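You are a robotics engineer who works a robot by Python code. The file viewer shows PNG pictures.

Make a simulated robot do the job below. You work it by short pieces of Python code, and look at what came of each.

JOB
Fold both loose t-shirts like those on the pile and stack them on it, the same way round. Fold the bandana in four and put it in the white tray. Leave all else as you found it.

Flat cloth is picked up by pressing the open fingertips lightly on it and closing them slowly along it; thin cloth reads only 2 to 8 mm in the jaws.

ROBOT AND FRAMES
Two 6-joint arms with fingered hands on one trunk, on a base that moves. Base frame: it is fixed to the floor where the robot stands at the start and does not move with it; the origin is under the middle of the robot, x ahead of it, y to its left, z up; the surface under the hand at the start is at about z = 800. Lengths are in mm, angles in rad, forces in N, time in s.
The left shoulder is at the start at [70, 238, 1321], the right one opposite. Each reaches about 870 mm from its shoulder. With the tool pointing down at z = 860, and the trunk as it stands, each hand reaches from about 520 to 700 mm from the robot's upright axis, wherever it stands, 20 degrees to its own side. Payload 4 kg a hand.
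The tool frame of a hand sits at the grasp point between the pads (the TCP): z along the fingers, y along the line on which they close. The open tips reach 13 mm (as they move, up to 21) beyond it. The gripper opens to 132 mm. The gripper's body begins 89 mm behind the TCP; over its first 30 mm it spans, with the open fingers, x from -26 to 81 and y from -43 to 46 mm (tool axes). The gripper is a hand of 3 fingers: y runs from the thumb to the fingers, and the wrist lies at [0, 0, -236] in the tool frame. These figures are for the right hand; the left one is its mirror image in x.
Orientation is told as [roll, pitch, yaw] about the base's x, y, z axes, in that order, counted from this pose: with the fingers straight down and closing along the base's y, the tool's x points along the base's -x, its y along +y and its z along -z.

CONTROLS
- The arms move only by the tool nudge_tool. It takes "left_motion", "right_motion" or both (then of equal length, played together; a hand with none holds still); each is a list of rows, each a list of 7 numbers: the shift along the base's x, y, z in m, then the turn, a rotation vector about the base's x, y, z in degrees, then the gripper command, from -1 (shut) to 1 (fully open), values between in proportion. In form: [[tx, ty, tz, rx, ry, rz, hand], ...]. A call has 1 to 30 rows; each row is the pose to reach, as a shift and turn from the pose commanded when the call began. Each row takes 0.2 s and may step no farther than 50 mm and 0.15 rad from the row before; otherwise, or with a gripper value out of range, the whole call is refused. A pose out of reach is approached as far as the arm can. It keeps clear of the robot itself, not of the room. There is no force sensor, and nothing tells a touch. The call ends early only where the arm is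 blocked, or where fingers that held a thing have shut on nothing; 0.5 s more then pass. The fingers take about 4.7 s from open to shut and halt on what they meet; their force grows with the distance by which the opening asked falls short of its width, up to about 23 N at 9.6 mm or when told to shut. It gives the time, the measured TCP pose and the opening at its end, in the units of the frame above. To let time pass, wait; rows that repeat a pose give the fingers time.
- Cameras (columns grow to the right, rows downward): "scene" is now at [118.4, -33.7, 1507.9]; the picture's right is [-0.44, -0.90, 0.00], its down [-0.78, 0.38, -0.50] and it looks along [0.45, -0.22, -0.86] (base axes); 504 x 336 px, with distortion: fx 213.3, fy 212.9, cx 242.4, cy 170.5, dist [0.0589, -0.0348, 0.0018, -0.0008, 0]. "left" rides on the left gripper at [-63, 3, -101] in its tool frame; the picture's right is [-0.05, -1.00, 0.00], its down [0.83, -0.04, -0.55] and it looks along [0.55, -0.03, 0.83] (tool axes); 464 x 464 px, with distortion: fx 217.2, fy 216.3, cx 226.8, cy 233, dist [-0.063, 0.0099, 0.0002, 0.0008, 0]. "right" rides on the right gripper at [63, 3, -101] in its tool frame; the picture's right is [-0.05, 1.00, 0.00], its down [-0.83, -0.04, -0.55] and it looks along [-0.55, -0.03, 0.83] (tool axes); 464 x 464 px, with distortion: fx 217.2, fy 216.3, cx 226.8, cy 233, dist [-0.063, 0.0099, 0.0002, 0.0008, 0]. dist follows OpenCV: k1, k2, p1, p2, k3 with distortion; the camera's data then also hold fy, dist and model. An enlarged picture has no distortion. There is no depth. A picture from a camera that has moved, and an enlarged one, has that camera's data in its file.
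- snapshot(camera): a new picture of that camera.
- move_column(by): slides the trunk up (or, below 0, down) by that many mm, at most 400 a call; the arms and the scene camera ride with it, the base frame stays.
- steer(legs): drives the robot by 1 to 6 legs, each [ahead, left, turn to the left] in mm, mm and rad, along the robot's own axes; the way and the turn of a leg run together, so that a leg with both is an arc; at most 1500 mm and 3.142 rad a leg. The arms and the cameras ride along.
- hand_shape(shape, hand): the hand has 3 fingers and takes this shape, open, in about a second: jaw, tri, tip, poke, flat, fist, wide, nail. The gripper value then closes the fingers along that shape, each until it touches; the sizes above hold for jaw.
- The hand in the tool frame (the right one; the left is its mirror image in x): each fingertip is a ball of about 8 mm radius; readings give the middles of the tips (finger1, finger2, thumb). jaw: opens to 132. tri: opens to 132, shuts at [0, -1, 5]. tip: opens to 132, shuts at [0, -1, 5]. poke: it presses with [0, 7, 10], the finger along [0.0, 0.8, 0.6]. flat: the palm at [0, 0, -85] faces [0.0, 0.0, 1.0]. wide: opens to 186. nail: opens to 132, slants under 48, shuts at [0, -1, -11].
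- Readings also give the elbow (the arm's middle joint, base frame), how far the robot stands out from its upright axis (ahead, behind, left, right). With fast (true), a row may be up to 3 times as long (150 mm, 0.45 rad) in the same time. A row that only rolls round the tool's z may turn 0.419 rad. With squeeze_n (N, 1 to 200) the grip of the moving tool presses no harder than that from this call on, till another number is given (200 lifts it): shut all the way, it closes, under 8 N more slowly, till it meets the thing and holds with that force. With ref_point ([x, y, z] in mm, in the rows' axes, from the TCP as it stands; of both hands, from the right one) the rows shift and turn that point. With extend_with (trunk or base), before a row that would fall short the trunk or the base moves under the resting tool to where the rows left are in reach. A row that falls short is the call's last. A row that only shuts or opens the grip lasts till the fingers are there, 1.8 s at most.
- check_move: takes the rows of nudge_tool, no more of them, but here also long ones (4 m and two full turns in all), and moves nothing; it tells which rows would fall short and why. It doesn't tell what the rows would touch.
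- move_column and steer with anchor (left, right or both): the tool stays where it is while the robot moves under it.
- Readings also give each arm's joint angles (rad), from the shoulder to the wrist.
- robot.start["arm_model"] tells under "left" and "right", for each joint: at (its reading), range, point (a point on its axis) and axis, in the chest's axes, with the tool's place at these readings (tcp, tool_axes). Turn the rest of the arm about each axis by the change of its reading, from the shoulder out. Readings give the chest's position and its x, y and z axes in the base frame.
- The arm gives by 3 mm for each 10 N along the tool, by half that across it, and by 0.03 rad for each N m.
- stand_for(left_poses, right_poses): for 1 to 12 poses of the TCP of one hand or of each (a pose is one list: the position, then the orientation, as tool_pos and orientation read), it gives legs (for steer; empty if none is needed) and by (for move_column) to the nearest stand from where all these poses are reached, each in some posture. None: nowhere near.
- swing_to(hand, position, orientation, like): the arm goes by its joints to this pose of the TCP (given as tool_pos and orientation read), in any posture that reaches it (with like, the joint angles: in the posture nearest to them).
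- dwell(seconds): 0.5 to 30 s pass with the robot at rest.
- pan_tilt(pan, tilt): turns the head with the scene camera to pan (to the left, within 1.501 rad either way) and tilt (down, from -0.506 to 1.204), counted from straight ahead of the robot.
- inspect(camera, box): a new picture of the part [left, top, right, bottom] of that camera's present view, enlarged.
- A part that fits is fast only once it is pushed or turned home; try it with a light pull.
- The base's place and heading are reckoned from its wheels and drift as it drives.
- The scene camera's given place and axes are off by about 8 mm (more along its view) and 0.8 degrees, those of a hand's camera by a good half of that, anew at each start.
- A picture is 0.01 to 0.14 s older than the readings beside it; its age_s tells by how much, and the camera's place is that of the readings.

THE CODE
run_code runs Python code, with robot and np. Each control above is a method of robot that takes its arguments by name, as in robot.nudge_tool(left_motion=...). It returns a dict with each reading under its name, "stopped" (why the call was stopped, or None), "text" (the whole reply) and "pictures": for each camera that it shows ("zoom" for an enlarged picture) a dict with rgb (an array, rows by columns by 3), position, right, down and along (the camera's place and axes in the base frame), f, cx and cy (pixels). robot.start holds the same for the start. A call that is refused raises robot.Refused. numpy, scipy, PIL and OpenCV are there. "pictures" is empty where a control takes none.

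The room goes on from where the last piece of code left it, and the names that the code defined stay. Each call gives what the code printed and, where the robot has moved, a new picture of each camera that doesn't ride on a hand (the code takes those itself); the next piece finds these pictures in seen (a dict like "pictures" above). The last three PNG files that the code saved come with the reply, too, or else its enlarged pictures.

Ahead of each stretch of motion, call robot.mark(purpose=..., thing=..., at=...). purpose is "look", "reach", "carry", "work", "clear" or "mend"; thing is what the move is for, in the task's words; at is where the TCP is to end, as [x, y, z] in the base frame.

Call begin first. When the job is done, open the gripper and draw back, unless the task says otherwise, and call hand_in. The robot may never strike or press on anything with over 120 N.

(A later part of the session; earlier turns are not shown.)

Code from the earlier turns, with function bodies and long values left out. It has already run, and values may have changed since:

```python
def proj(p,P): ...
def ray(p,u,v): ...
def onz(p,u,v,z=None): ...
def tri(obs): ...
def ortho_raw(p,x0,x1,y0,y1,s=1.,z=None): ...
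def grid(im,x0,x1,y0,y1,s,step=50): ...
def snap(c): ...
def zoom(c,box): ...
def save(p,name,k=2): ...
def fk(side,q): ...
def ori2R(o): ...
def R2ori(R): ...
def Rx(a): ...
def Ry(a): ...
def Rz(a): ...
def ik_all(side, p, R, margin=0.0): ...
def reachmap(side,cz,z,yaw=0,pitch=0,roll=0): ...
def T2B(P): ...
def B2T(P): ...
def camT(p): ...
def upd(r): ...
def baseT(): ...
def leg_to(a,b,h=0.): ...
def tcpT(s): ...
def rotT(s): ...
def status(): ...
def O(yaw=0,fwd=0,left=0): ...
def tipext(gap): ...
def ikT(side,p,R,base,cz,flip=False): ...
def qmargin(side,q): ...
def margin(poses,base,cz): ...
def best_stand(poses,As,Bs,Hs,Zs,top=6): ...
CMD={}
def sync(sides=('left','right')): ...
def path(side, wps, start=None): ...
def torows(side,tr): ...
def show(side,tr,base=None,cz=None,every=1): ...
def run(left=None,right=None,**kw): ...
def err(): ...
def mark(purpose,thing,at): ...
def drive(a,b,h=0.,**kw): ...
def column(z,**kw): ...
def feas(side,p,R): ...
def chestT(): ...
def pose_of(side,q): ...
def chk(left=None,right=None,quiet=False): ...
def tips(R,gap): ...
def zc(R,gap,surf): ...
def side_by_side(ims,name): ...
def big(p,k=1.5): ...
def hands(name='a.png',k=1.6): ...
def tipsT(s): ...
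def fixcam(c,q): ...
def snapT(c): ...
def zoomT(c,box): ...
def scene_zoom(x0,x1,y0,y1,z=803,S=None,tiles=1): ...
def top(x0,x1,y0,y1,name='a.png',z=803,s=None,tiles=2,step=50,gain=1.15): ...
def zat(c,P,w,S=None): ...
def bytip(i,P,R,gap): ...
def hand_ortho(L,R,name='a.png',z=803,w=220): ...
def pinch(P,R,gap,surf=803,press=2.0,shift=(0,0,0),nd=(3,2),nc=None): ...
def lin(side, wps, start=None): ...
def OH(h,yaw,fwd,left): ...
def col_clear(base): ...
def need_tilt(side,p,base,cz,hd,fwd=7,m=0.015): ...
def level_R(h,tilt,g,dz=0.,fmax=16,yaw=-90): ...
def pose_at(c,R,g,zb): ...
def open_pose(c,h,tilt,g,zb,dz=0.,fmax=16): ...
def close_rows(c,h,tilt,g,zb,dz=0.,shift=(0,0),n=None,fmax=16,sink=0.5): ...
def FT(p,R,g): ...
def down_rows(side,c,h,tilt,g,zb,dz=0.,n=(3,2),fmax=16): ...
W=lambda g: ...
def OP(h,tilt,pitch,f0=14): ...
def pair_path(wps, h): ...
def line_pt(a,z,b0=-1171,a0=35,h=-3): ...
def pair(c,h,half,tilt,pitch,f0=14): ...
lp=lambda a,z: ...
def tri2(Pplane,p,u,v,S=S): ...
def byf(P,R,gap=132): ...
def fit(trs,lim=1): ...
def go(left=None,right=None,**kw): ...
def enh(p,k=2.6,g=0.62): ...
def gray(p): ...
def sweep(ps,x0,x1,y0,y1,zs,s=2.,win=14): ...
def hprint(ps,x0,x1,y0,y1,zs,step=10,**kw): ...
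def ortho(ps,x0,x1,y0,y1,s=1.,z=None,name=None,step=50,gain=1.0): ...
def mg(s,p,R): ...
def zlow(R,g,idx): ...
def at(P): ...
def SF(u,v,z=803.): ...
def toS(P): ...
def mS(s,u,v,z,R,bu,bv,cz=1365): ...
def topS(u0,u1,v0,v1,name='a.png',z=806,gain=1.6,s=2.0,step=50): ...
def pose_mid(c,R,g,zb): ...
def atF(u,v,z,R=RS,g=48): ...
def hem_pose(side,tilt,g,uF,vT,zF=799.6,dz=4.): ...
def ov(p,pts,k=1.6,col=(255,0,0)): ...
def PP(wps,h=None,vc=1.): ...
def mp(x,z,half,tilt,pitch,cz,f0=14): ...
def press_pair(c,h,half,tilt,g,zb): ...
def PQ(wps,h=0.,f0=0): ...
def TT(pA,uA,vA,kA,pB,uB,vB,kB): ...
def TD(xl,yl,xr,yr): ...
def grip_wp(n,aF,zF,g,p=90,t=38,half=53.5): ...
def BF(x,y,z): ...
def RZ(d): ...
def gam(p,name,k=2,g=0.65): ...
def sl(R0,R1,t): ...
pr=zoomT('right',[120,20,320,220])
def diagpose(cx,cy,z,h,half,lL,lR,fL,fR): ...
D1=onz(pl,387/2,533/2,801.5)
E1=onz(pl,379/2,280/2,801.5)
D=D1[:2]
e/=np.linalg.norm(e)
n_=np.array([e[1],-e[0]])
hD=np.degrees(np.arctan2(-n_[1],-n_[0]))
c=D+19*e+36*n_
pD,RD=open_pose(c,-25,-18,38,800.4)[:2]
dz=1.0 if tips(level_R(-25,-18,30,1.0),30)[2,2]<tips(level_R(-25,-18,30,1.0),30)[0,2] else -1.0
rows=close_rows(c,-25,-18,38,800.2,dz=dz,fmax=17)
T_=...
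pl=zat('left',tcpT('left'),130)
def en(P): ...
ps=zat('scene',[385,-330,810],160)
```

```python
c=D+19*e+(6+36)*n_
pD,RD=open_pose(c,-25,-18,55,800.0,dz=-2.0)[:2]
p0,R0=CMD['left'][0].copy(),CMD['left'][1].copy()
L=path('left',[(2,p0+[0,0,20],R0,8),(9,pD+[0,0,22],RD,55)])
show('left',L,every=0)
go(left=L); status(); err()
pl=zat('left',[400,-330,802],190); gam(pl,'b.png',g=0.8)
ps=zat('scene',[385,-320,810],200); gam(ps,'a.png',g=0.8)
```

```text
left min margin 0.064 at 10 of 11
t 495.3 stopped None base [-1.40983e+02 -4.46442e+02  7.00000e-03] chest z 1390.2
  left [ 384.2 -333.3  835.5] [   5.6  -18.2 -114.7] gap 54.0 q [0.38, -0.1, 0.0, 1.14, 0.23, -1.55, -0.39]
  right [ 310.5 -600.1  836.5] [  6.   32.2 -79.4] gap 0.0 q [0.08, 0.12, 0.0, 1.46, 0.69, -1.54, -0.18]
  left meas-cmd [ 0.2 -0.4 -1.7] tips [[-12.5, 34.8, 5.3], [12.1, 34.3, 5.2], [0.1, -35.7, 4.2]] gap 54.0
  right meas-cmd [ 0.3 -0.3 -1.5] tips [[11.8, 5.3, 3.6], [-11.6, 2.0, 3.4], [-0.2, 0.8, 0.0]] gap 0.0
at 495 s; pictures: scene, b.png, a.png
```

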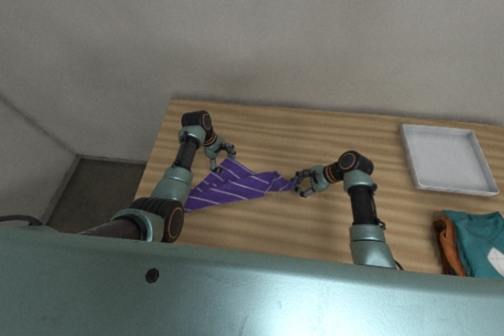

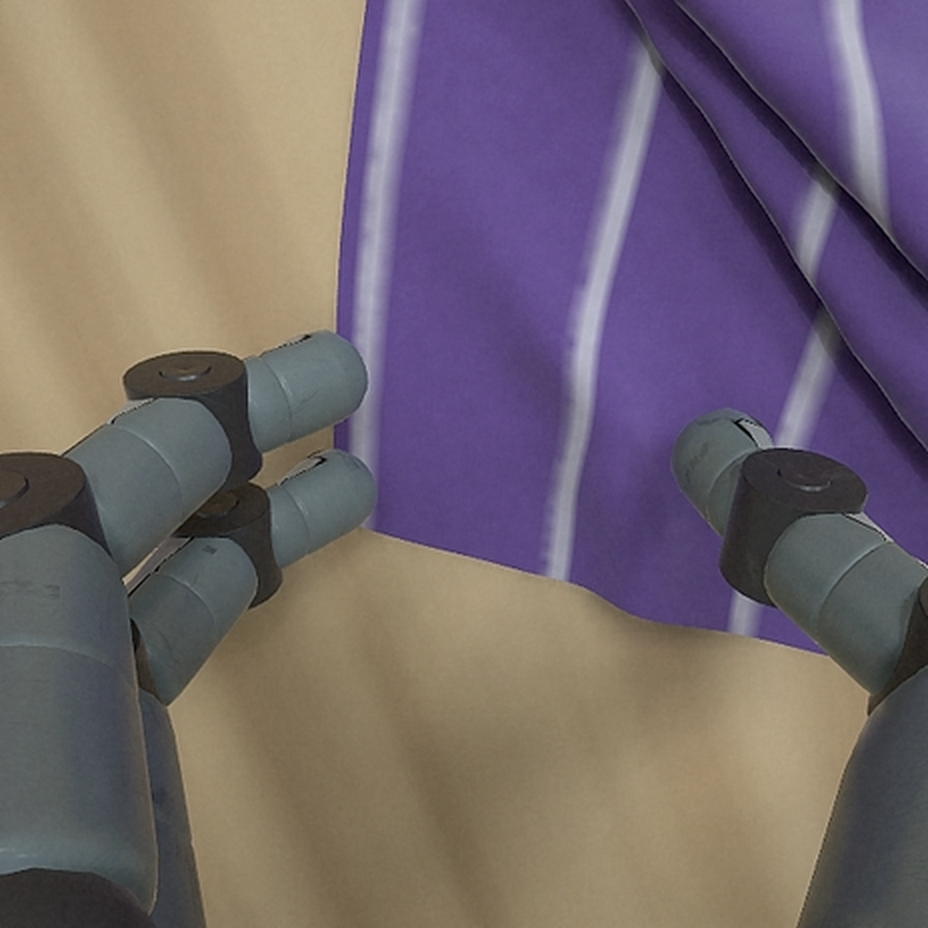

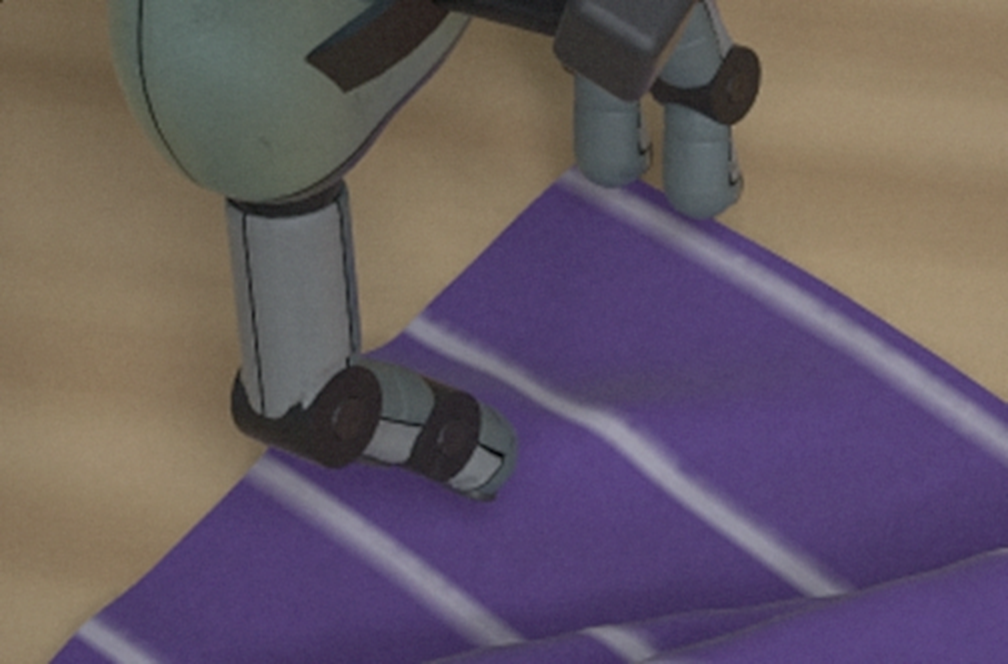

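```python
D1=onz(pl,336/2,522/2,801.5); E1=onz(pl,338/2,280/2,801.5)
D=D1[:2]; e=(E1-D1)[:2]; e/=np.linalg.norm(e); n_=np.array([e[1],-e[0]]); hD=np.degrees(np.arctan2(-n_[1],-n_[0])); print(D,hD)
print('hump',en(onz(pl,600/2,595/2,805)),en(onz(pl,650/2,620/2,801.5)))
c=D+18*e+(7+36)*n_
pD,RD=open_pose(c,-25,-18,55,799.2,dz=-2.0)[:2]
T_=pD+tips(RD,55); print([en(t)+(round(float(t[2]),1),) for t in T_])
go(left=path('left',[(3,pD,RD,55)])); err(); print([en(t)+(round(float(t[2]),1),) for t in tipsT('left')])
rows=close_rows(c,-25,-18,55,799.2,dz=-2.0,fmax=18,shift=tuple(4*n_))
print(len(rows),[round(r[2]) for r in rows])
k=7
go(left=rows[:k]); err(); print([en(t)+(round(float(t[2]),1),) for t in tipsT('left')])
pl=zat('left',tcpT('left'),150); gam(pl,'b.png',g=0.8)
ps=zat('scene',[385,-325,810],160); gam(ps,'a.png',g=0.8)
```

```text
[ 433.96474484 -328.32164389] -24.939917531600614
hump (-9.2, 60.6) (-15.4, 72.6)
[(11.4, 7.1, 809.2), (34.2, 7.1, 816.6), (24.6, 78.9, 807.2)]
  left meas-cmd [-0.4 -1.3  3. ] tips [[-12.5, 34.8, 5.3], [12.1, 34.3, 5.2], [0.1, -35.7, 4.2]] gap 54.7
  right meas-cmd [-0.9 -0.8 -1.3] tips [[11.8, 5.3, 3.6], [-11.6, 2.0, 3.4], [-0.2, 0.8, 0.0]] gap 0.0
[(35.9, 7.6, 819.4), (12.5, 8.2, 811.7), (26.2, 77.9, 810.2)]
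15 [51, 47, 43, 39, 35, 31, 28, 24, 20, 16, 12, 8, 4, 0, 0]
!! clock: 498.8
left_tool_pos: [609.6, -279.2, 817.6]
left_orientation: [0.14, -0.309, -2.248]
left_finger_gap: 28.1
left_shape: jaw
left_fingertips: [[-11.9, 21.8, 5.5], [11.4, 26.3, 5.2], [-0.7, -21.6, 3.5]]
left_joint angles: [0.372, -0.091, 0.0, 1.096, 0.257, -1.463, -0.422]
left_elbow: [328.0, -116.0, 1104.0]
right_tool_pos: [471.0, -523.4, 836.4]
right_orientation: [0.105, 0.562, -1.621]
right_finger_gap: 0.0
right_shape: jaw
right_fingertips: [[11.8, 5.3, 3.6], [-11.6, 2.0, 3.4], [-0.2, 0.8, 0.0]]
right_joint angles: [0.084, 0.115, 0.0, 1.456, 0.686, -1.543, -0.178]
right_elbow: [134.0, -568.0, 1076.0]
left joints allow a turn about the tool's z of: [2.443, -3.316]
trunk travel left (down, up): [-836.0, 104.0]
robot x, y, heading: [67.7, -268.2, -0.23]
stands out: [590.0, 270.0, 300.0, 340.0]
chest position: [75.1, -273.3, 1390.2]
chest axes: [[0.9742, -0.2259, -0.0022], [0.2259, 0.9742, 0.0008], [0.002, -0.0013, 1.0]]
head pan, tilt: [0.101, 1.098]
stopped in row 7 (left hand): the held thing left the tool; the commanded pose is now the measured one
Traceback (most recent call last):
  File "code208", line 11, in <module>
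    go(left=rows[:k]); err(); print([en(t)+(round(float(t[2]),1),) for t in tipsT('left')])
    ~~^^^^^^^^^^^^^^^
  File "code68", line 19, in go
    ok=run(trs.get('left'),trs.get('right'),**kw);assert ok,'stopped';return ok
                                                         ^^
AssertionError: stopped
at 499 s; pictures: scene
```

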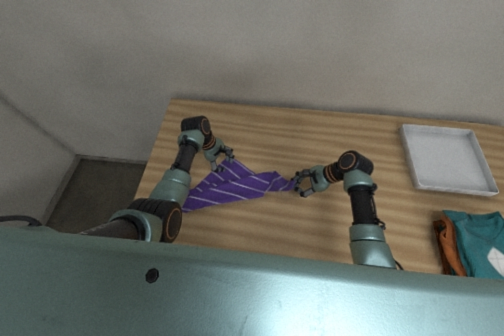

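```python
status(); err(); print([en(t)+(round(float(t[2]),1),) for t in tipsT('left')])
pl=zat('left',tcpT('left'),150); gam(pl,'b.png',g=0.8)
ps=zat('scene',[385,-325,810],160); gam(ps,'a.png',g=0.8)
```

```text
t 498.8 stopped stopped in row 7 (left hand): the held thing left the tool; the commanded pose is now the measured one base [-1.40983e+02 -4.46442e+02  6.00000e-03] chest z 1390.2
  left [ 388.5 -330.6  817.6] [   8.   -17.7 -115.3] gap 28.1 q [0.37, -0.09, 0.0, 1.1, 0.26, -1.46, -0.42]
  right [ 310.7 -600.5  836.4] [  6.   32.2 -79.4] gap 0.0 q [0.08, 0.12, 0.0, 1.46, 0.69, -1.54, -0.18]
  left meas-cmd [0. 0. 0.] tips [[-11.9, 21.8, 5.5], [11.4, 26.3, 5.2], [-0.7, -21.6, 3.5]] gap 28.1
  right meas-cmd [ 0.6 -0.6 -1.6] tips [[11.8, 5.3, 3.6], [-11.6, 2.0, 3.4], [-0.2, 0.8, 0.0]] gap 0.0
[(33.5, 18.0, 818.9), (11.0, 13.4, 812.7), (23.8, 61.1, 811.6)]
at 499 s; pictures: b.png, a.png
```

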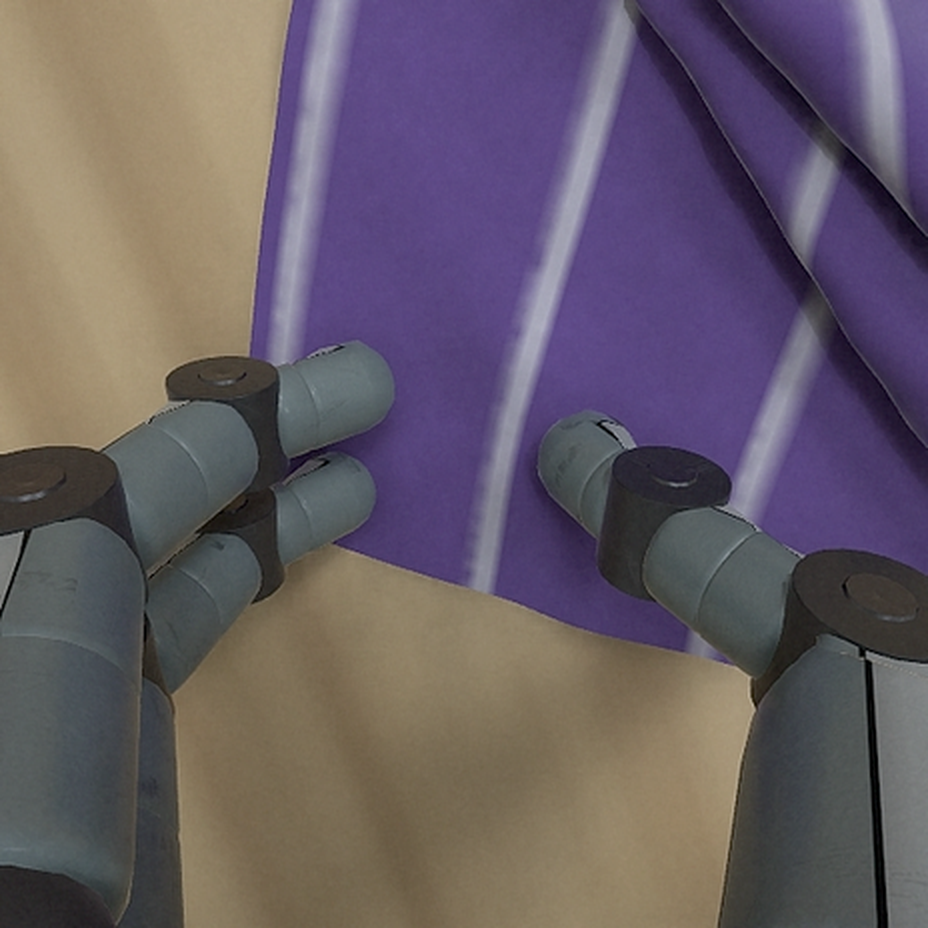

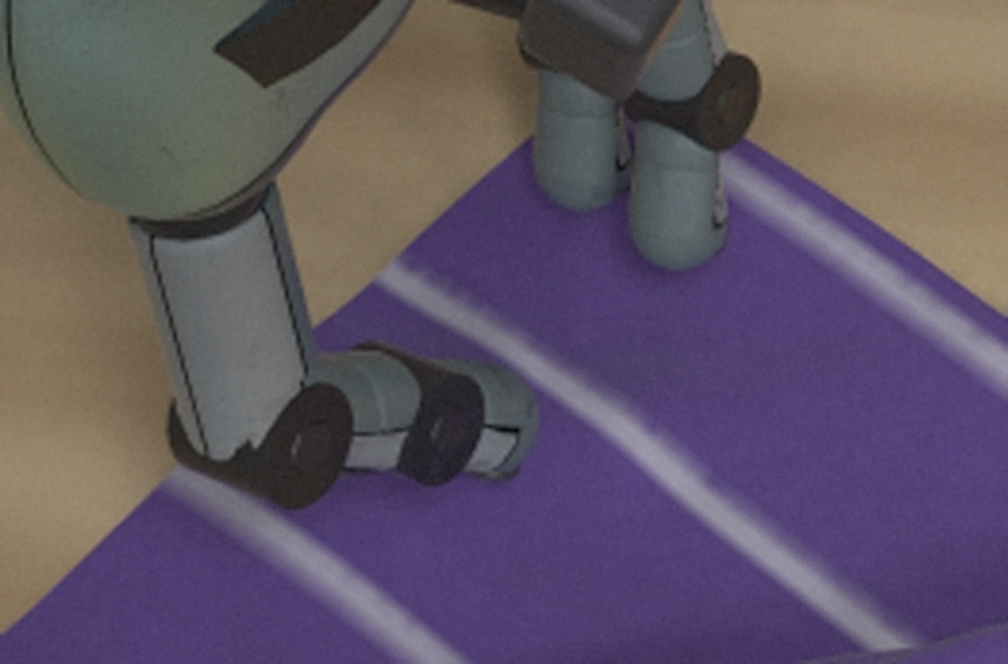

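```python
print(en(onz(pl,252/2,340/2,801.5)),en(onz(pl,290/2,10/2,801.5)),en(onz(pl,335/2,545/2,801.5)),en(onz(pl,480/2,590/2,801.5)))
def line_x(P1,P2,Q1,Q2):
    A=np.array([(P2-P1)[:2],-(Q2-Q1)[:2]]).T; t=np.linalg.solve(A,(Q1-P1)[:2]); return P1[:2]+t[0]*(P2-P1)[:2]
P1,P2,Q1,Q2=[onz(pl,u/2,v/2,801.5) for u,v in [(252,340),(272,130),(335,545),(480,590)]]
D=line_x(P1,P2,Q1,Q2); e1=(P2-P1)[:2]/np.linalg.norm((P2-P1)[:2]); e2=(Q2-Q1)[:2]/np.linalg.norm((Q2-Q1)[:2])
dg=(e1+e2)/np.linalg.norm(e1+e2); hD=np.degrees(np.arctan2(-dg[1],-dg[0])); print(D,e1,e2,hD)
lt=np.array([-dg[1],dg[0]]); print('lateral',lt)
def sl_(P): return (round(float((P[:2]-D)@dg),1),round(float((P[:2]-D)@lt),1),round(float(P[2]),1))
def pose_f(sf,lf,g,dz,zb,h,tilt=-18,fmax=20):
    "lower finger at diagonal coord sf, lateral lf, its bottom at zb; thumb dz higher"
    R=level_R(h,tilt,g,dz,fmax); T=tips(R,g); i=int(np.argmin(T[:2,2]))
    P=np.r_[D+sf*dg+lf*lt,zb+8]
    return P-T[i],R
hh=8
for sf,g,dz in [(11,55,5),(36,30,4),(38,28,-0.5),(50,0,-0.5)]:
    p_,R_=pose_f(sf,-3,g,dz,802,hh)
    print(np.round(p_,1),[sl_(t) for t in p_+tips(R_,g)],round(qmargin('left',ikT('left',p_,R_,baseT(),1390)),2))
```

```text
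(37.7, -5.5) (93.3, 1.6) (-2.1, 12.1) (-8.0, 42.9)
[ 441.61464641 -334.0335271 ] [-0.51591811 -0.85663791] [-0.81234493  0.58317726] 11.633415630536293
lateral [ 0.20164919 -0.97945781]
[ 396.5 -348.   818.6] [(11.0, -3.0, 810.0), (12.4, 19.8, 817.4), (83.5, 3.4, 815.0)] 0.03
[ 384.3 -351.4  818.1] [(36.0, -3.0, 810.0), (37.4, 19.8, 817.4), (83.6, 5.3, 814.0)] 0.02
[ 383.1 -352.5  815.9] [(38.0, -3.0, 810.0), (39.4, 19.8, 817.4), (83.5, 6.9, 809.5)] -0.01
[ 384.4 -353.1  815.8] [(50.0, -3.0, 810.0), (51.4, 19.8, 817.4), (67.2, 8.7, 809.5)] -0.05
at 499 s; pictures: none, as the robot has not moved
```

```python
for hh in [5,0,-8]:
  for tilt in [-20,-24]:
    out=[]
    for sf,g,dz in [(11,55,5),(36,30,4),(38,28,-0.5),(50,0,-0.5)]:
        p_,R_=pose_f(sf,-2,g,dz,802,hh,tilt,14)
        out.append((sl_((p_+tips(R_,g))[2]),round(float(qmargin('left',ikT('left',p_,R_,baseT(),1390))),2)))
    print(hh,tilt,out)
```

```text
5 -20 [((83.8, 0.6, 815.0), 0.05), ((84.0, 3.8, 814.0), 0.03), ((83.9, 5.7, 809.5), 0.02), ((68.1, 8.3, 811.2), -0.01)]
5 -24 [((83.8, 0.5, 815.0), 0.08), ((84.0, 3.8, 814.0), 0.07), ((83.9, 6.1, 809.5), 0.05), ((68.0, 8.2, 812.0), 0.03)]
0 -20 [((83.7, -5.8, 815.0), 0.06), ((84.3, -0.4, 814.0), 0.04), ((84.4, 1.7, 809.5), 0.03), ((68.9, 6.7, 811.2), 0.01)]
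0 -24 [((83.7, -5.8, 815.0), 0.09), ((84.3, -0.4, 814.0), 0.07), ((84.4, 2.1, 809.5), 0.06), ((68.9, 6.6, 812.0), 0.05)]
-8 -20 [((82.5, -15.9, 815.0), 0.07), ((84.1, -7.1, 814.0), 0.05), ((84.5, -4.8, 809.5), 0.05), ((69.9, 4.0, 811.2), 0.03)]
-8 -24 [((82.5, -15.9, 815.0), 0.1), ((84.1, -7.1, 814.0), 0.08), ((84.5, -4.4, 809.5), 0.08), ((69.9, 3.9, 812.0), 0.07)]
at 499 s; pictures: none, as the robot has not moved
```

```python
hh=0; tl=-22
p1,R1=pose_f(12,-1,55,6,802,hh,tl,14)
p0,R0=CMD['left'][0].copy(),CMD['left'][1].copy()
mark('mend','bandana side corner: raise a hump to pinch',p1)
L=path('left',[(1,p0+[0,0,10],R0,32),(5,p1+[0,0,12],R1,55),(3,p1,R1,55)])
go(left=L); err(); print([sl_(t) for t in tipsT('left')])
rows=[]
for t in np.linspace(0,1,9)[1:]:
    g=55-27*t; p_,R_=pose_f(12+27*t,-1,g,6-1*t,802,hh,tl,14); rows.append((p_,R_,g))
go(left=rows); err(); print([sl_(t) for t in tipsT('left')])
pl=zat('left',tcpT('left'),170); gam(pl,'b.png',g=0.8)
ps=zat('scene',[385,-335,810],180); gam(ps,'a.png',g=0.8)
```

```text
left meas-cmd [-2.3  0.4 -0.2] tips [[-11.6, 35.7, 4.9], [11.6, 35.1, 5.8], [0.8, -35.7, 4.5]] gap 53.3
  right meas-cmd [-0.2 -0.6 -1.5] tips [[11.8, 5.3, 3.6], [-11.6, 2.0, 3.4], [-0.2, 0.8, 0.0]] gap 0.0
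[(18.4, 19.6, 818.7), (14.7, -1.3, 809.2), (86.0, -6.4, 815.0)]
  left meas-cmd [-2.   1.2 -1.3] tips [[-12.1, 18.6, 4.8], [11.5, 19.6, 4.1], [0.2, -17.2, 3.6]] gap 25.9
  right meas-cmd [ 0.4 -0.4 -1.6] tips [[11.8, 5.3, 3.6], [-11.6, 2.0, 3.4], [-0.2, 0.8, 0.0]] gap 0.0
[(48.6, 18.6, 817.9), (43.1, -2.9, 809.7), (81.2, -0.2, 814.0)]
at 503 s; pictures: scene, b.png, a.png
```

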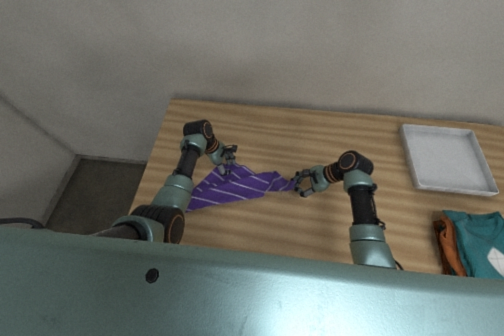

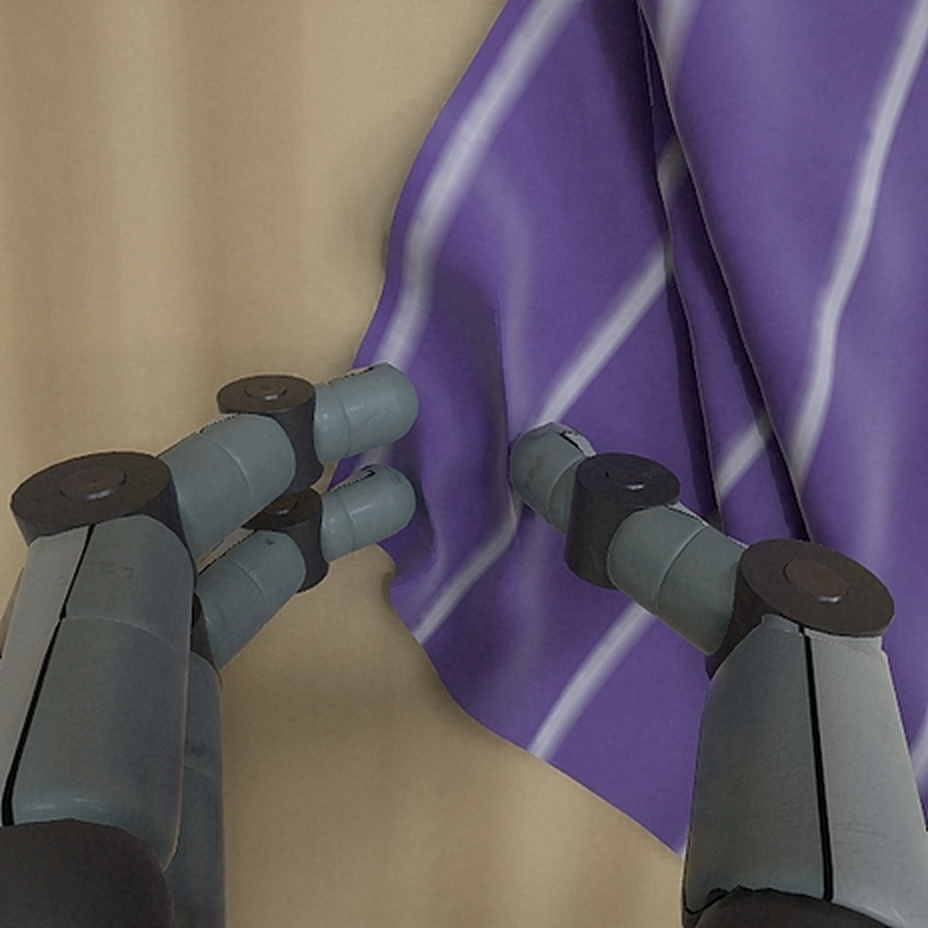

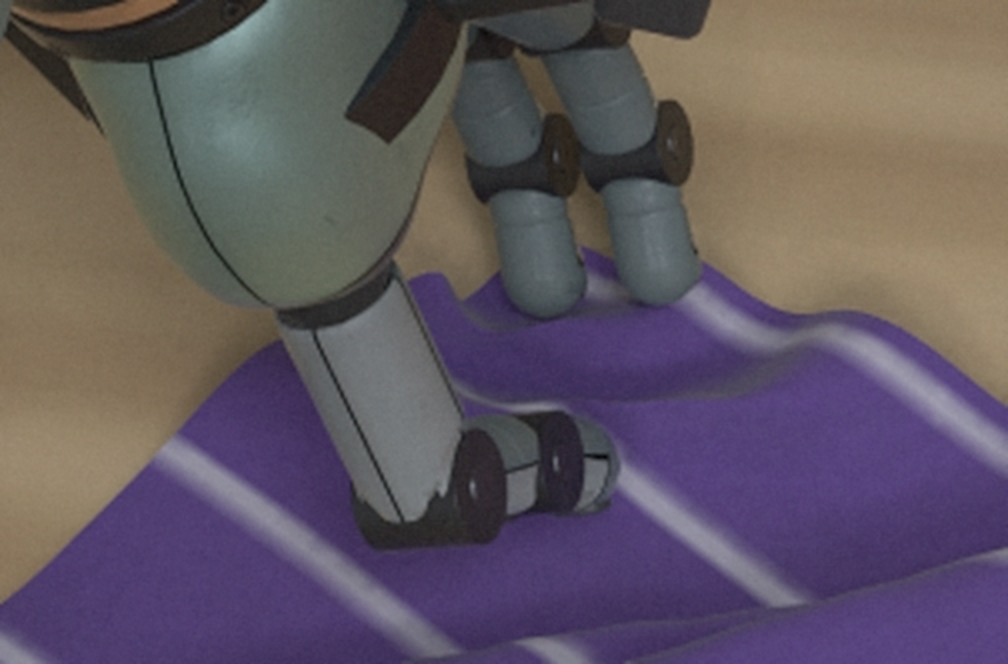

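```python
rows=[]
p_,R_=pose_f(40,-1,28,1.5,802,hh,tl,14); rows.append((p_,R_,28))
for t in np.linspace(0,1,9)[1:]:
    g=28*(1-t); p_,R_=pose_f(40+13*t,-1,g,0.0,801.7,hh,tl,14); rows.append((p_,R_,g))
rows+= [rows[-1]]*2
go(left=rows); err(); print([sl_(t) for t in tipsT('left')])
pl=zat('left',tcpT('left'),140); gam(pl,'b.png',g=0.8)
ps=zat('scene',[385,-335,810],180); gam(ps,'a.png',g=0.8)
```

```text
left meas-cmd [-2.9  1.2 -0.9] tips [[-12.3, -0.9, 0.6], [12.0, 7.8, 3.8], [-0.6, -4.0, 0.4]] gap 2.2
  right meas-cmd [ 0.  -0.3 -1.4] tips [[11.8, 5.3, 3.6], [-11.6, 2.0, 3.4], [-0.2, 0.8, 0.0]] gap 0.0
[(69.4, 16.6, 819.9), (56.0, -3.3, 809.8), (70.3, 5.6, 815.0)]
at 506 s; pictures: scene, b.png, a.png
```

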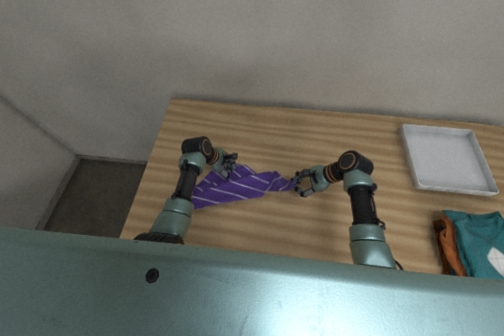

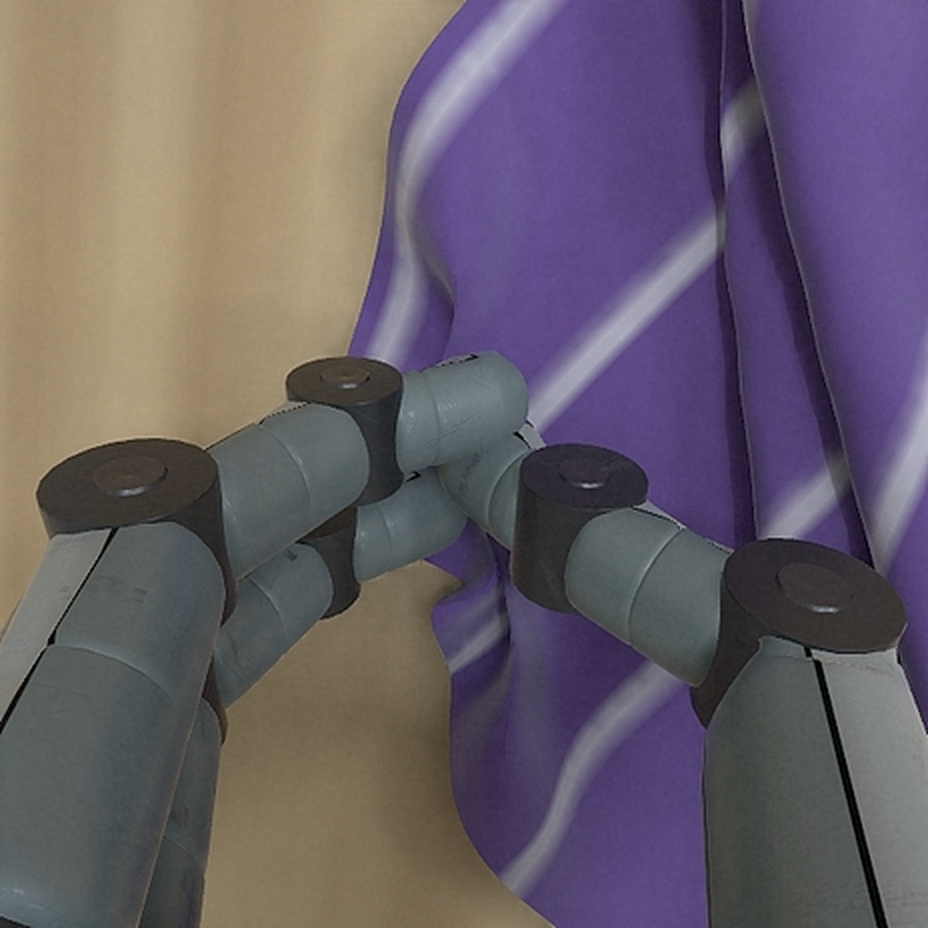

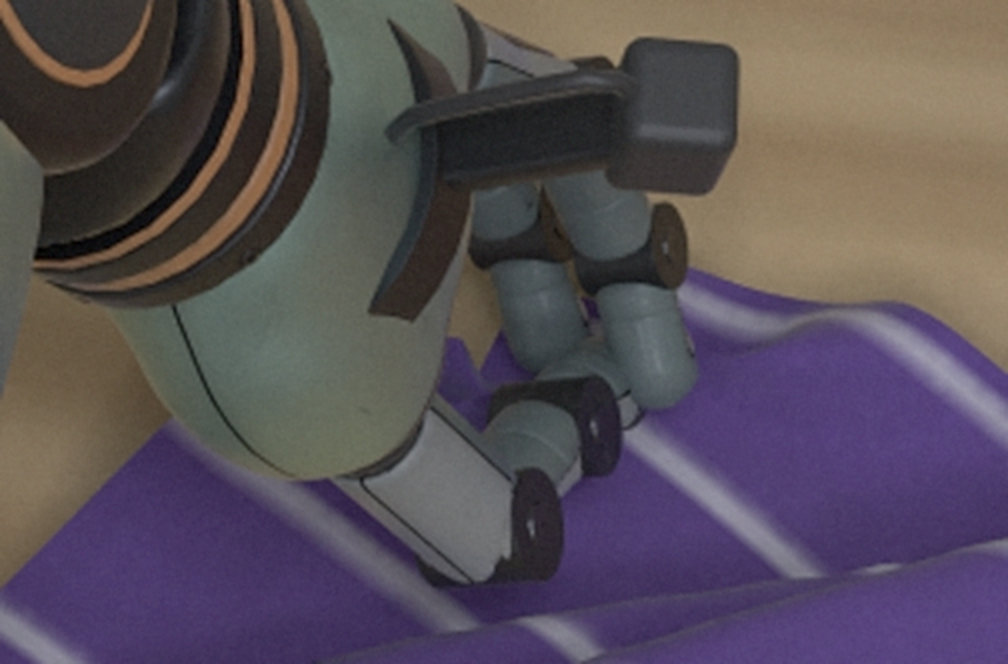

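```python
rows=[]
for g,dz in [(6,7),(12,10),(18,12),(24,12),(30,11),(32,9)]:
    p_,R_=pose_f(53,-1,g,dz,801.5,hh,tl,14); rows.append((p_,R_,g))
    print(np.round(R_[:,2],2),[sl_(t) for t in p_+tips(R_,g)])
L=lin('left',[(1,)+r for r in rows]); show('left',L,every=0)
```

```text
[-0.07 -0.37 -0.92] [(53.0, -1.0, 809.5), (57.5, 20.8, 818.5), (77.4, 4.3, 816.5)]
[-0.17 -0.37 -0.91] [(53.0, -1.0, 809.5), (57.5, 20.8, 818.5), (82.6, 2.0, 819.5)]
[-0.2  -0.37 -0.91] [(53.0, -1.0, 809.5), (57.5, 20.8, 818.5), (88.0, 0.1, 821.5)]
[-0.17 -0.37 -0.91] [(53.0, -1.0, 809.5), (57.5, 20.8, 818.5), (94.0, -1.2, 821.5)]
[-0.13 -0.37 -0.92] [(53.0, -1.0, 809.5), (57.5, 20.8, 818.5), (100.2, -2.0, 820.5)]
[-0.08 -0.37 -0.92] [(53.0, -1.0, 809.5), (57.5, 20.8, 818.5), (102.6, -1.7, 818.5)]
left min margin 0.053 at 5 of 6
at 506 s; pictures: none, as the robot has not moved
```

```python
rows=[]
for g,dz in [(4,4),(8,6.5),(13,9),(18,11),(24,11),(30,10),(32,8)]:
    p_,R_=pose_f(53,-1,g,dz,801.5,hh,tl,14); rows.append((p_,R_,g))
go(left=lin('left',[(1,)+r for r in rows])); err(); print([sl_(t) for t in tipsT('left')])
pl=zat('left',tcpT('left'),170); gam(pl,'b.png',g=0.8)
ps=zat('scene',[385,-335,810],180); gam(ps,'a.png',g=0.8)
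```

```text
left meas-cmd [-3.5  1.1 -0.5] tips [[-12.2, 24.2, 5.9], [12.0, 27.0, 4.3], [0.2, -24.8, 5.1]] gap 32.4
  right meas-cmd [-0.2 -0.5 -1.4] tips [[11.8, 5.3, 3.6], [-11.6, 2.0, 3.4], [-0.2, 0.8, 0.0]] gap 0.0
[(60.7, 19.6, 817.2), (53.2, -2.3, 809.4), (105.9, -2.8, 816.0)]
at 508 s; pictures: scene, b.png, a.png
```

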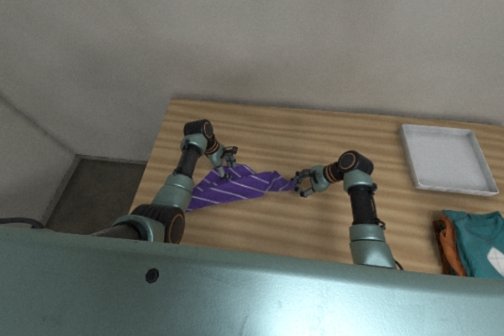

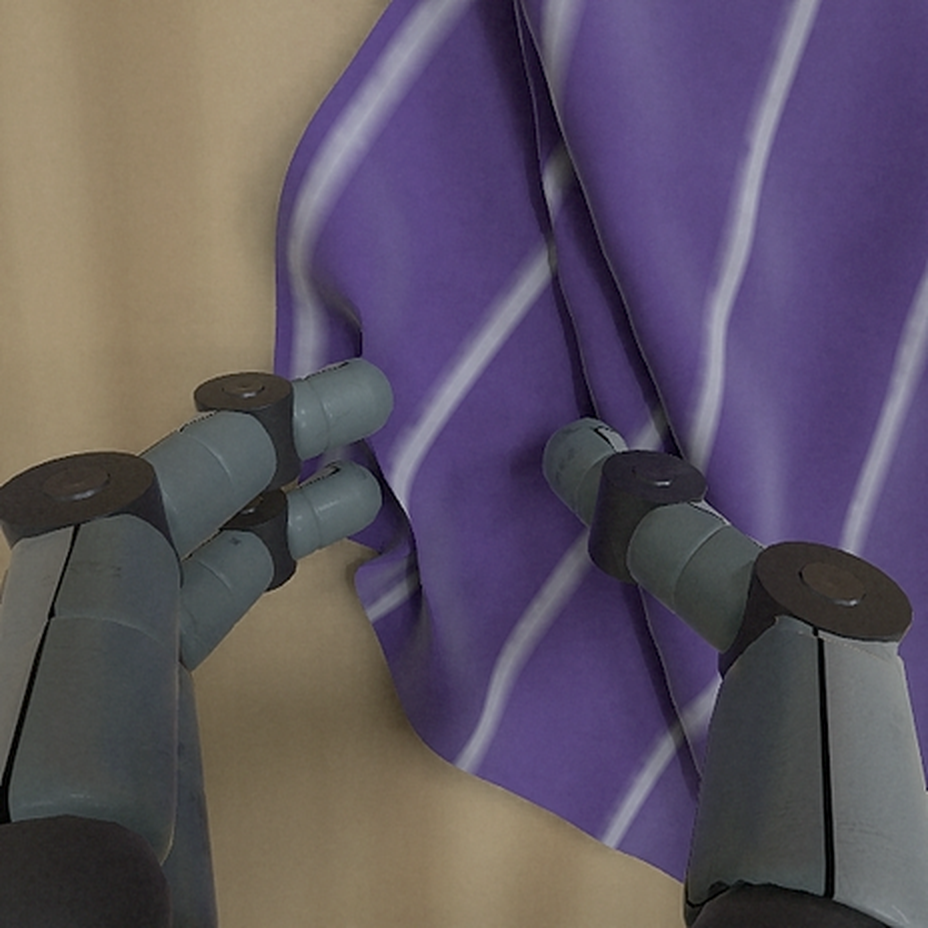

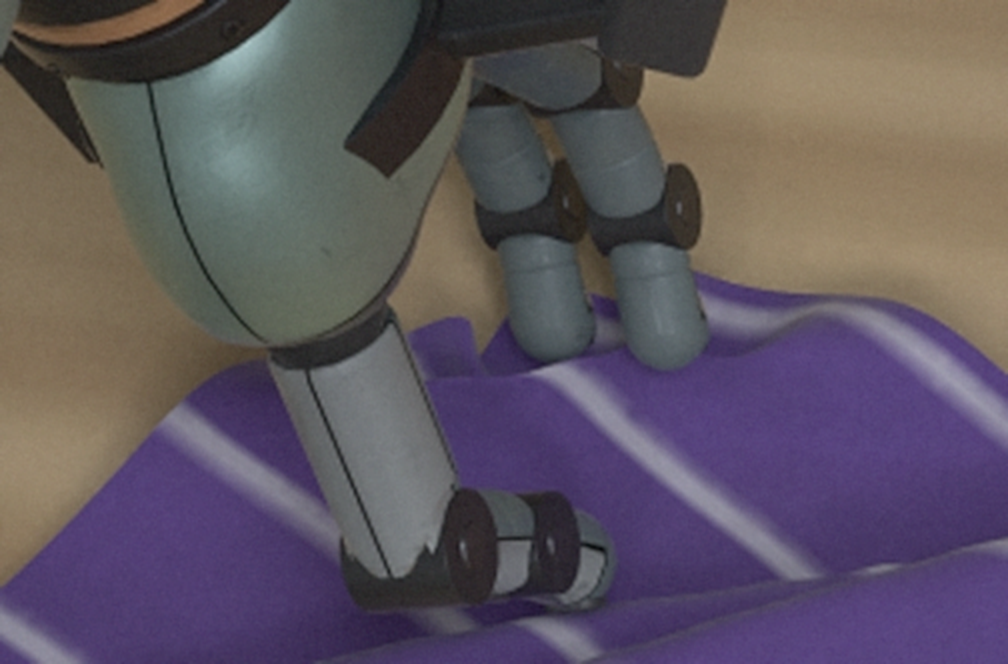

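```python
rows=[]
p_,R_=pose_f(53,-1,29,3,802.0,hh,tl,14); rows.append((p_,R_,29))
p_,R_=pose_f(53,-1,29,-1.3,803.2,hh,tl,14); rows.append((p_,R_,29)); rows.append((p_,R_,29))
for g in np.linspace(29,0,10)[1:]:
    p_,R_=pose_f(52,-1,g,-1.3,803.2,hh,tl,24); rows.append((p_,R_,g))
for r in rows: print(round(r[2]),np.round(r[1][:,2],2),[sl_(t) for t in r[0]+tips(r[1],r[2])])
L=lin('left',[(1,)+r for r in rows]); show('left',L,every=0)
go(left=L[:9]); err(); print([sl_(t) for t in tipsT('left')])
pl=zat('left',tcpT('left'),140); gam(pl,'b.png',g=0.8)
ps=zat('scene',[385,-335,810],180); gam(ps,'a.png',g=0.8)
```

```text
29 [ 0.06 -0.37 -0.93] [(53.0, -1.0, 810.0), (57.5, 20.8, 819.0), (100.4, 1.2, 813.0)]
29 [ 0.16 -0.37 -0.92] [(53.0, -1.0, 811.2), (57.5, 20.8, 820.2), (100.4, 3.0, 809.9)]
29 [ 0.16 -0.37 -0.92] [(53.0, -1.0, 811.2), (57.5, 20.8, 820.2), (100.4, 3.0, 809.9)]
26 [ 0.17 -0.37 -0.91] [(52.0, -1.0, 811.2), (56.5, 20.8, 820.2), (96.2, 3.7, 809.9)]
23 [ 0.18 -0.37 -0.91] [(52.0, -1.0, 811.2), (56.5, 20.8, 820.2), (93.0, 4.3, 809.9)]
19 [ 0.2  -0.37 -0.91] [(52.0, -1.0, 811.2), (56.5, 20.8, 820.2), (89.8, 5.0, 809.9)]
16 [ 0.22 -0.37 -0.9 ] [(52.0, -1.0, 811.2), (56.5, 20.8, 820.2), (86.6, 5.6, 809.9)]
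13 [ 0.24 -0.36 -0.9 ] [(52.0, -1.0, 811.2), (56.5, 20.8, 820.2), (83.4, 6.3, 809.9)]
10 [ 0.27 -0.36 -0.89] [(52.0, -1.0, 811.2), (56.5, 20.8, 820.2), (80.1, 7.0, 809.9)]
6 [ 0.31 -0.36 -0.88] [(52.0, -1.0, 811.2), (56.5, 20.8, 820.2), (76.9, 7.6, 809.9)]
3 [ 0.36 -0.35 -0.87] [(52.0, -1.0, 811.2), (56.5, 20.8, 820.2), (73.6, 8.3, 809.9)]
0 [ 0.41 -0.34 -0.85] [(52.0, -1.0, 811.2), (56.5, 20.8, 820.2), (70.3, 8.9, 810.1)]
left min margin 0.001 at 11 of 12
  left meas-cmd [-3.2  1.  -1. ] tips [[-13.3, 11.9, 6.0], [12.3, 12.6, 4.9], [-0.1, -10.7, 1.6]] gap 11.2
  right meas-cmd [-0.1 -0.5 -1.4] tips [[11.8, 5.3, 3.6], [-11.6, 2.0, 3.4], [-0.2, 0.8, 0.0]] gap 0.0
[(60.4, 20.7, 818.5), (55.1, -3.0, 810.1), (80.5, 4.7, 811.8)]
at 511 s; pictures: scene, b.png, a.png
```

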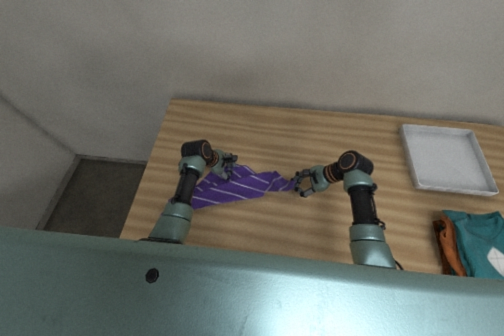

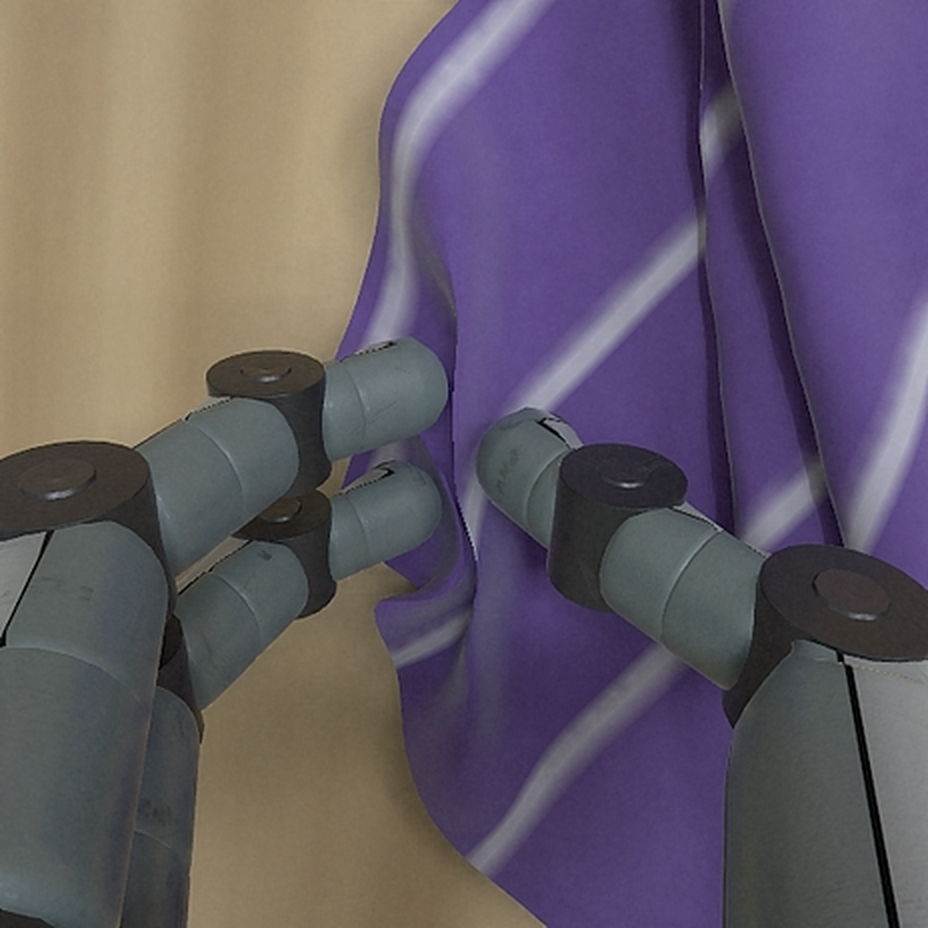

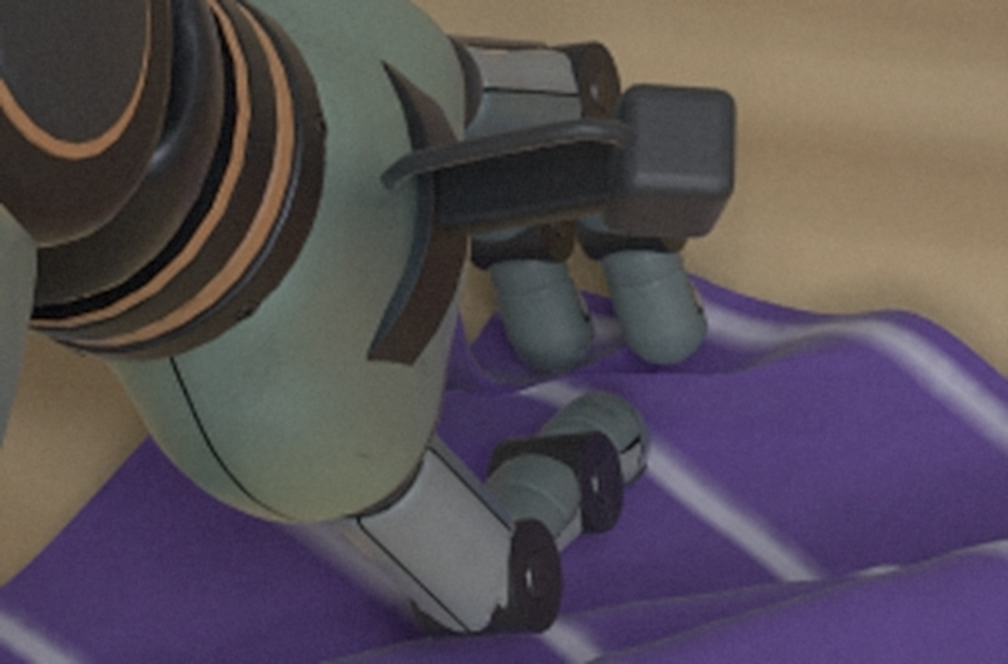

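```python
def pose_g(sf,lf,g,pitch,zb,h,tilt=-22):
    R=OH(h,-90,pitch,tilt); T=tips(R,g); i=int(np.argmin(T[:2,2]))
    return np.r_[D+sf*dg+lf*lt,zb+8]-T[i],R
pc,Rc=CMD['left'][0],CMD['left'][1]
for f in [14,16,18,20]: print(f,np.round(OH(0,-90,f,-22)[:,2],3),np.round(OH(0,-90,f,-22)[:,1],3))
print(np.round(Rc[:,2],3),np.round(Rc[:,1],3))
for h in [0,-8,-14]:
  for f in [24,28,32]:
    p_,R_=pose_g(52,-1,10,f,803.5,h)
    print(h,f,[sl_(t) for t in p_+tips(R_,10)],round(float(qmargin('left',ikT('left',p_,R_,baseT(),1390))),2))
```

```text
14 [ 0.242 -0.363 -0.9  ] [0.97  0.091 0.224]
16 [ 0.276 -0.36  -0.891] [0.961 0.103 0.256]
18 [ 0.309 -0.356 -0.882] [0.951 0.116 0.287]
20 [ 0.342 -0.352 -0.871] [0.94  0.128 0.317]
[ 0.27  -0.361 -0.893] [0.963 0.101 0.251]
0 24 [(52.0, -1.0, 811.5), (56.5, 20.8, 820.5), (79.6, 8.5, 806.7)] -0.0
0 28 [(52.0, -1.0, 811.5), (56.5, 20.8, 820.5), (78.9, 9.3, 805.1)] -0.01
0 32 [(52.0, -1.0, 811.5), (56.5, 20.8, 820.5), (78.2, 10.1, 803.5)] -0.02
-8 24 [(52.0, -1.0, 811.5), (59.5, 20.0, 820.5), (80.6, 4.6, 806.7)] 0.04
-8 28 [(52.0, -1.0, 811.5), (59.5, 20.0, 820.5), (80.1, 5.5, 805.1)] 0.03
-8 32 [(52.0, -1.0, 811.5), (59.5, 20.0, 820.5), (79.5, 6.4, 803.5)] 0.03
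-14 24 [(52.0, -1.0, 811.5), (61.6, 19.1, 820.5), (81.0, 1.6, 806.7)] 0.06
-14 28 [(52.0, -1.0, 811.5), (61.6, 19.1, 820.5), (80.6, 2.5, 805.1)] 0.06
-14 32 [(52.0, -1.0, 811.5), (61.6, 19.1, 820.5), (80.1, 3.4, 803.5)] 0.06
at 511 s; pictures: none, as the robot has not moved
```

```python
rows=[]
for g,f,h,zb in [(15,10,-3,802.3),(20,8,-6,802.3),(23,9,-8,802.3),(23,13.5,-8,803.6),(23,13.5,-8,803.6)]:
    p_,R_=pose_g(52,-1,g,f,zb,h); rows.append((p_,R_,g))
for g,f in [(20,15),(17,16.5),(14,18.5),(11,20.5),(8,22.5),(5,24),(2,24),(0,24),(0,24),(0,24)]:
    p_,R_=pose_g(52,-1,g,f,803.6,-8); rows.append((p_,R_,g))
for r in rows: print(round(r[2]),[sl_(t) for t in r[0]+tips(r[1],r[2])])
L=lin('left',[(1,)+r for r in rows]); show('left',L,every=0)
go(left=L); err(); print([sl_(t) for t in tipsT('left')])
pl=zat('left',tcpT('left'),140); gam(pl,'b.png',g=0.8)
ps=zat('scene',[385,-335,810],180); gam(ps,'a.png',g=0.8)
```

```text
15 [(52.0, -1.0, 810.3), (57.6, 20.5, 819.3), (85.9, 3.4, 810.6)]
20 [(52.0, -1.0, 810.3), (58.7, 20.2, 819.3), (90.9, -0.1, 810.9)]
23 [(52.0, -1.0, 810.3), (59.5, 20.0, 819.3), (93.8, -2.0, 809.9)]
23 [(52.0, -1.0, 811.6), (59.5, 20.0, 820.6), (93.6, -0.7, 808.3)]
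23 [(52.0, -1.0, 811.6), (59.5, 20.0, 820.6), (93.6, -0.7, 808.3)]
20 [(52.0, -1.0, 811.6), (59.5, 20.0, 820.6), (90.7, 0.4, 808.1)]
17 [(52.0, -1.0, 811.6), (59.5, 20.0, 820.6), (87.8, 1.5, 808.0)]
14 [(52.0, -1.0, 811.6), (59.5, 20.0, 820.6), (84.8, 2.6, 807.9)]
11 [(52.0, -1.0, 811.6), (59.5, 20.0, 820.6), (81.9, 3.7, 807.9)]
8 [(52.0, -1.0, 811.6), (59.5, 20.0, 820.6), (78.9, 4.6, 808.1)]
5 [(52.0, -1.0, 811.6), (59.5, 20.0, 820.6), (76.1, 5.4, 808.6)]
2 [(52.0, -1.0, 811.6), (59.5, 20.0, 820.6), (73.3, 5.9, 809.8)]
0 [(52.0, -1.0, 811.6), (59.5, 20.0, 820.6), (71.5, 6.2, 810.5)]
0 [(52.0, -1.0, 811.6), (59.5, 20.0, 820.6), (71.5, 6.2, 810.5)]
0 [(52.0, -1.0, 811.6), (59.5, 20.0, 820.6), (71.5, 6.2, 810.5)]
left min margin 0.038 at 10 of 15
  left meas-cmd [-2.7  1.1 -2.5] tips [[-12.3, 3.2, 3.6], [11.4, 7.3, 5.1], [0.8, -4.0, 1.1]] gap 2.9
  right meas-cmd [ 0.3 -0.3 -1.5] tips [[11.8, 5.3, 3.6], [-11.6, 2.0, 3.4], [-0.2, 0.8, 0.0]] gap 0.0
[(66.8, 17.2, 817.5), (55.3, -2.2, 808.9), (70.0, 3.4, 812.1)]
at 514 s; pictures: scene, b.png, a.png
```

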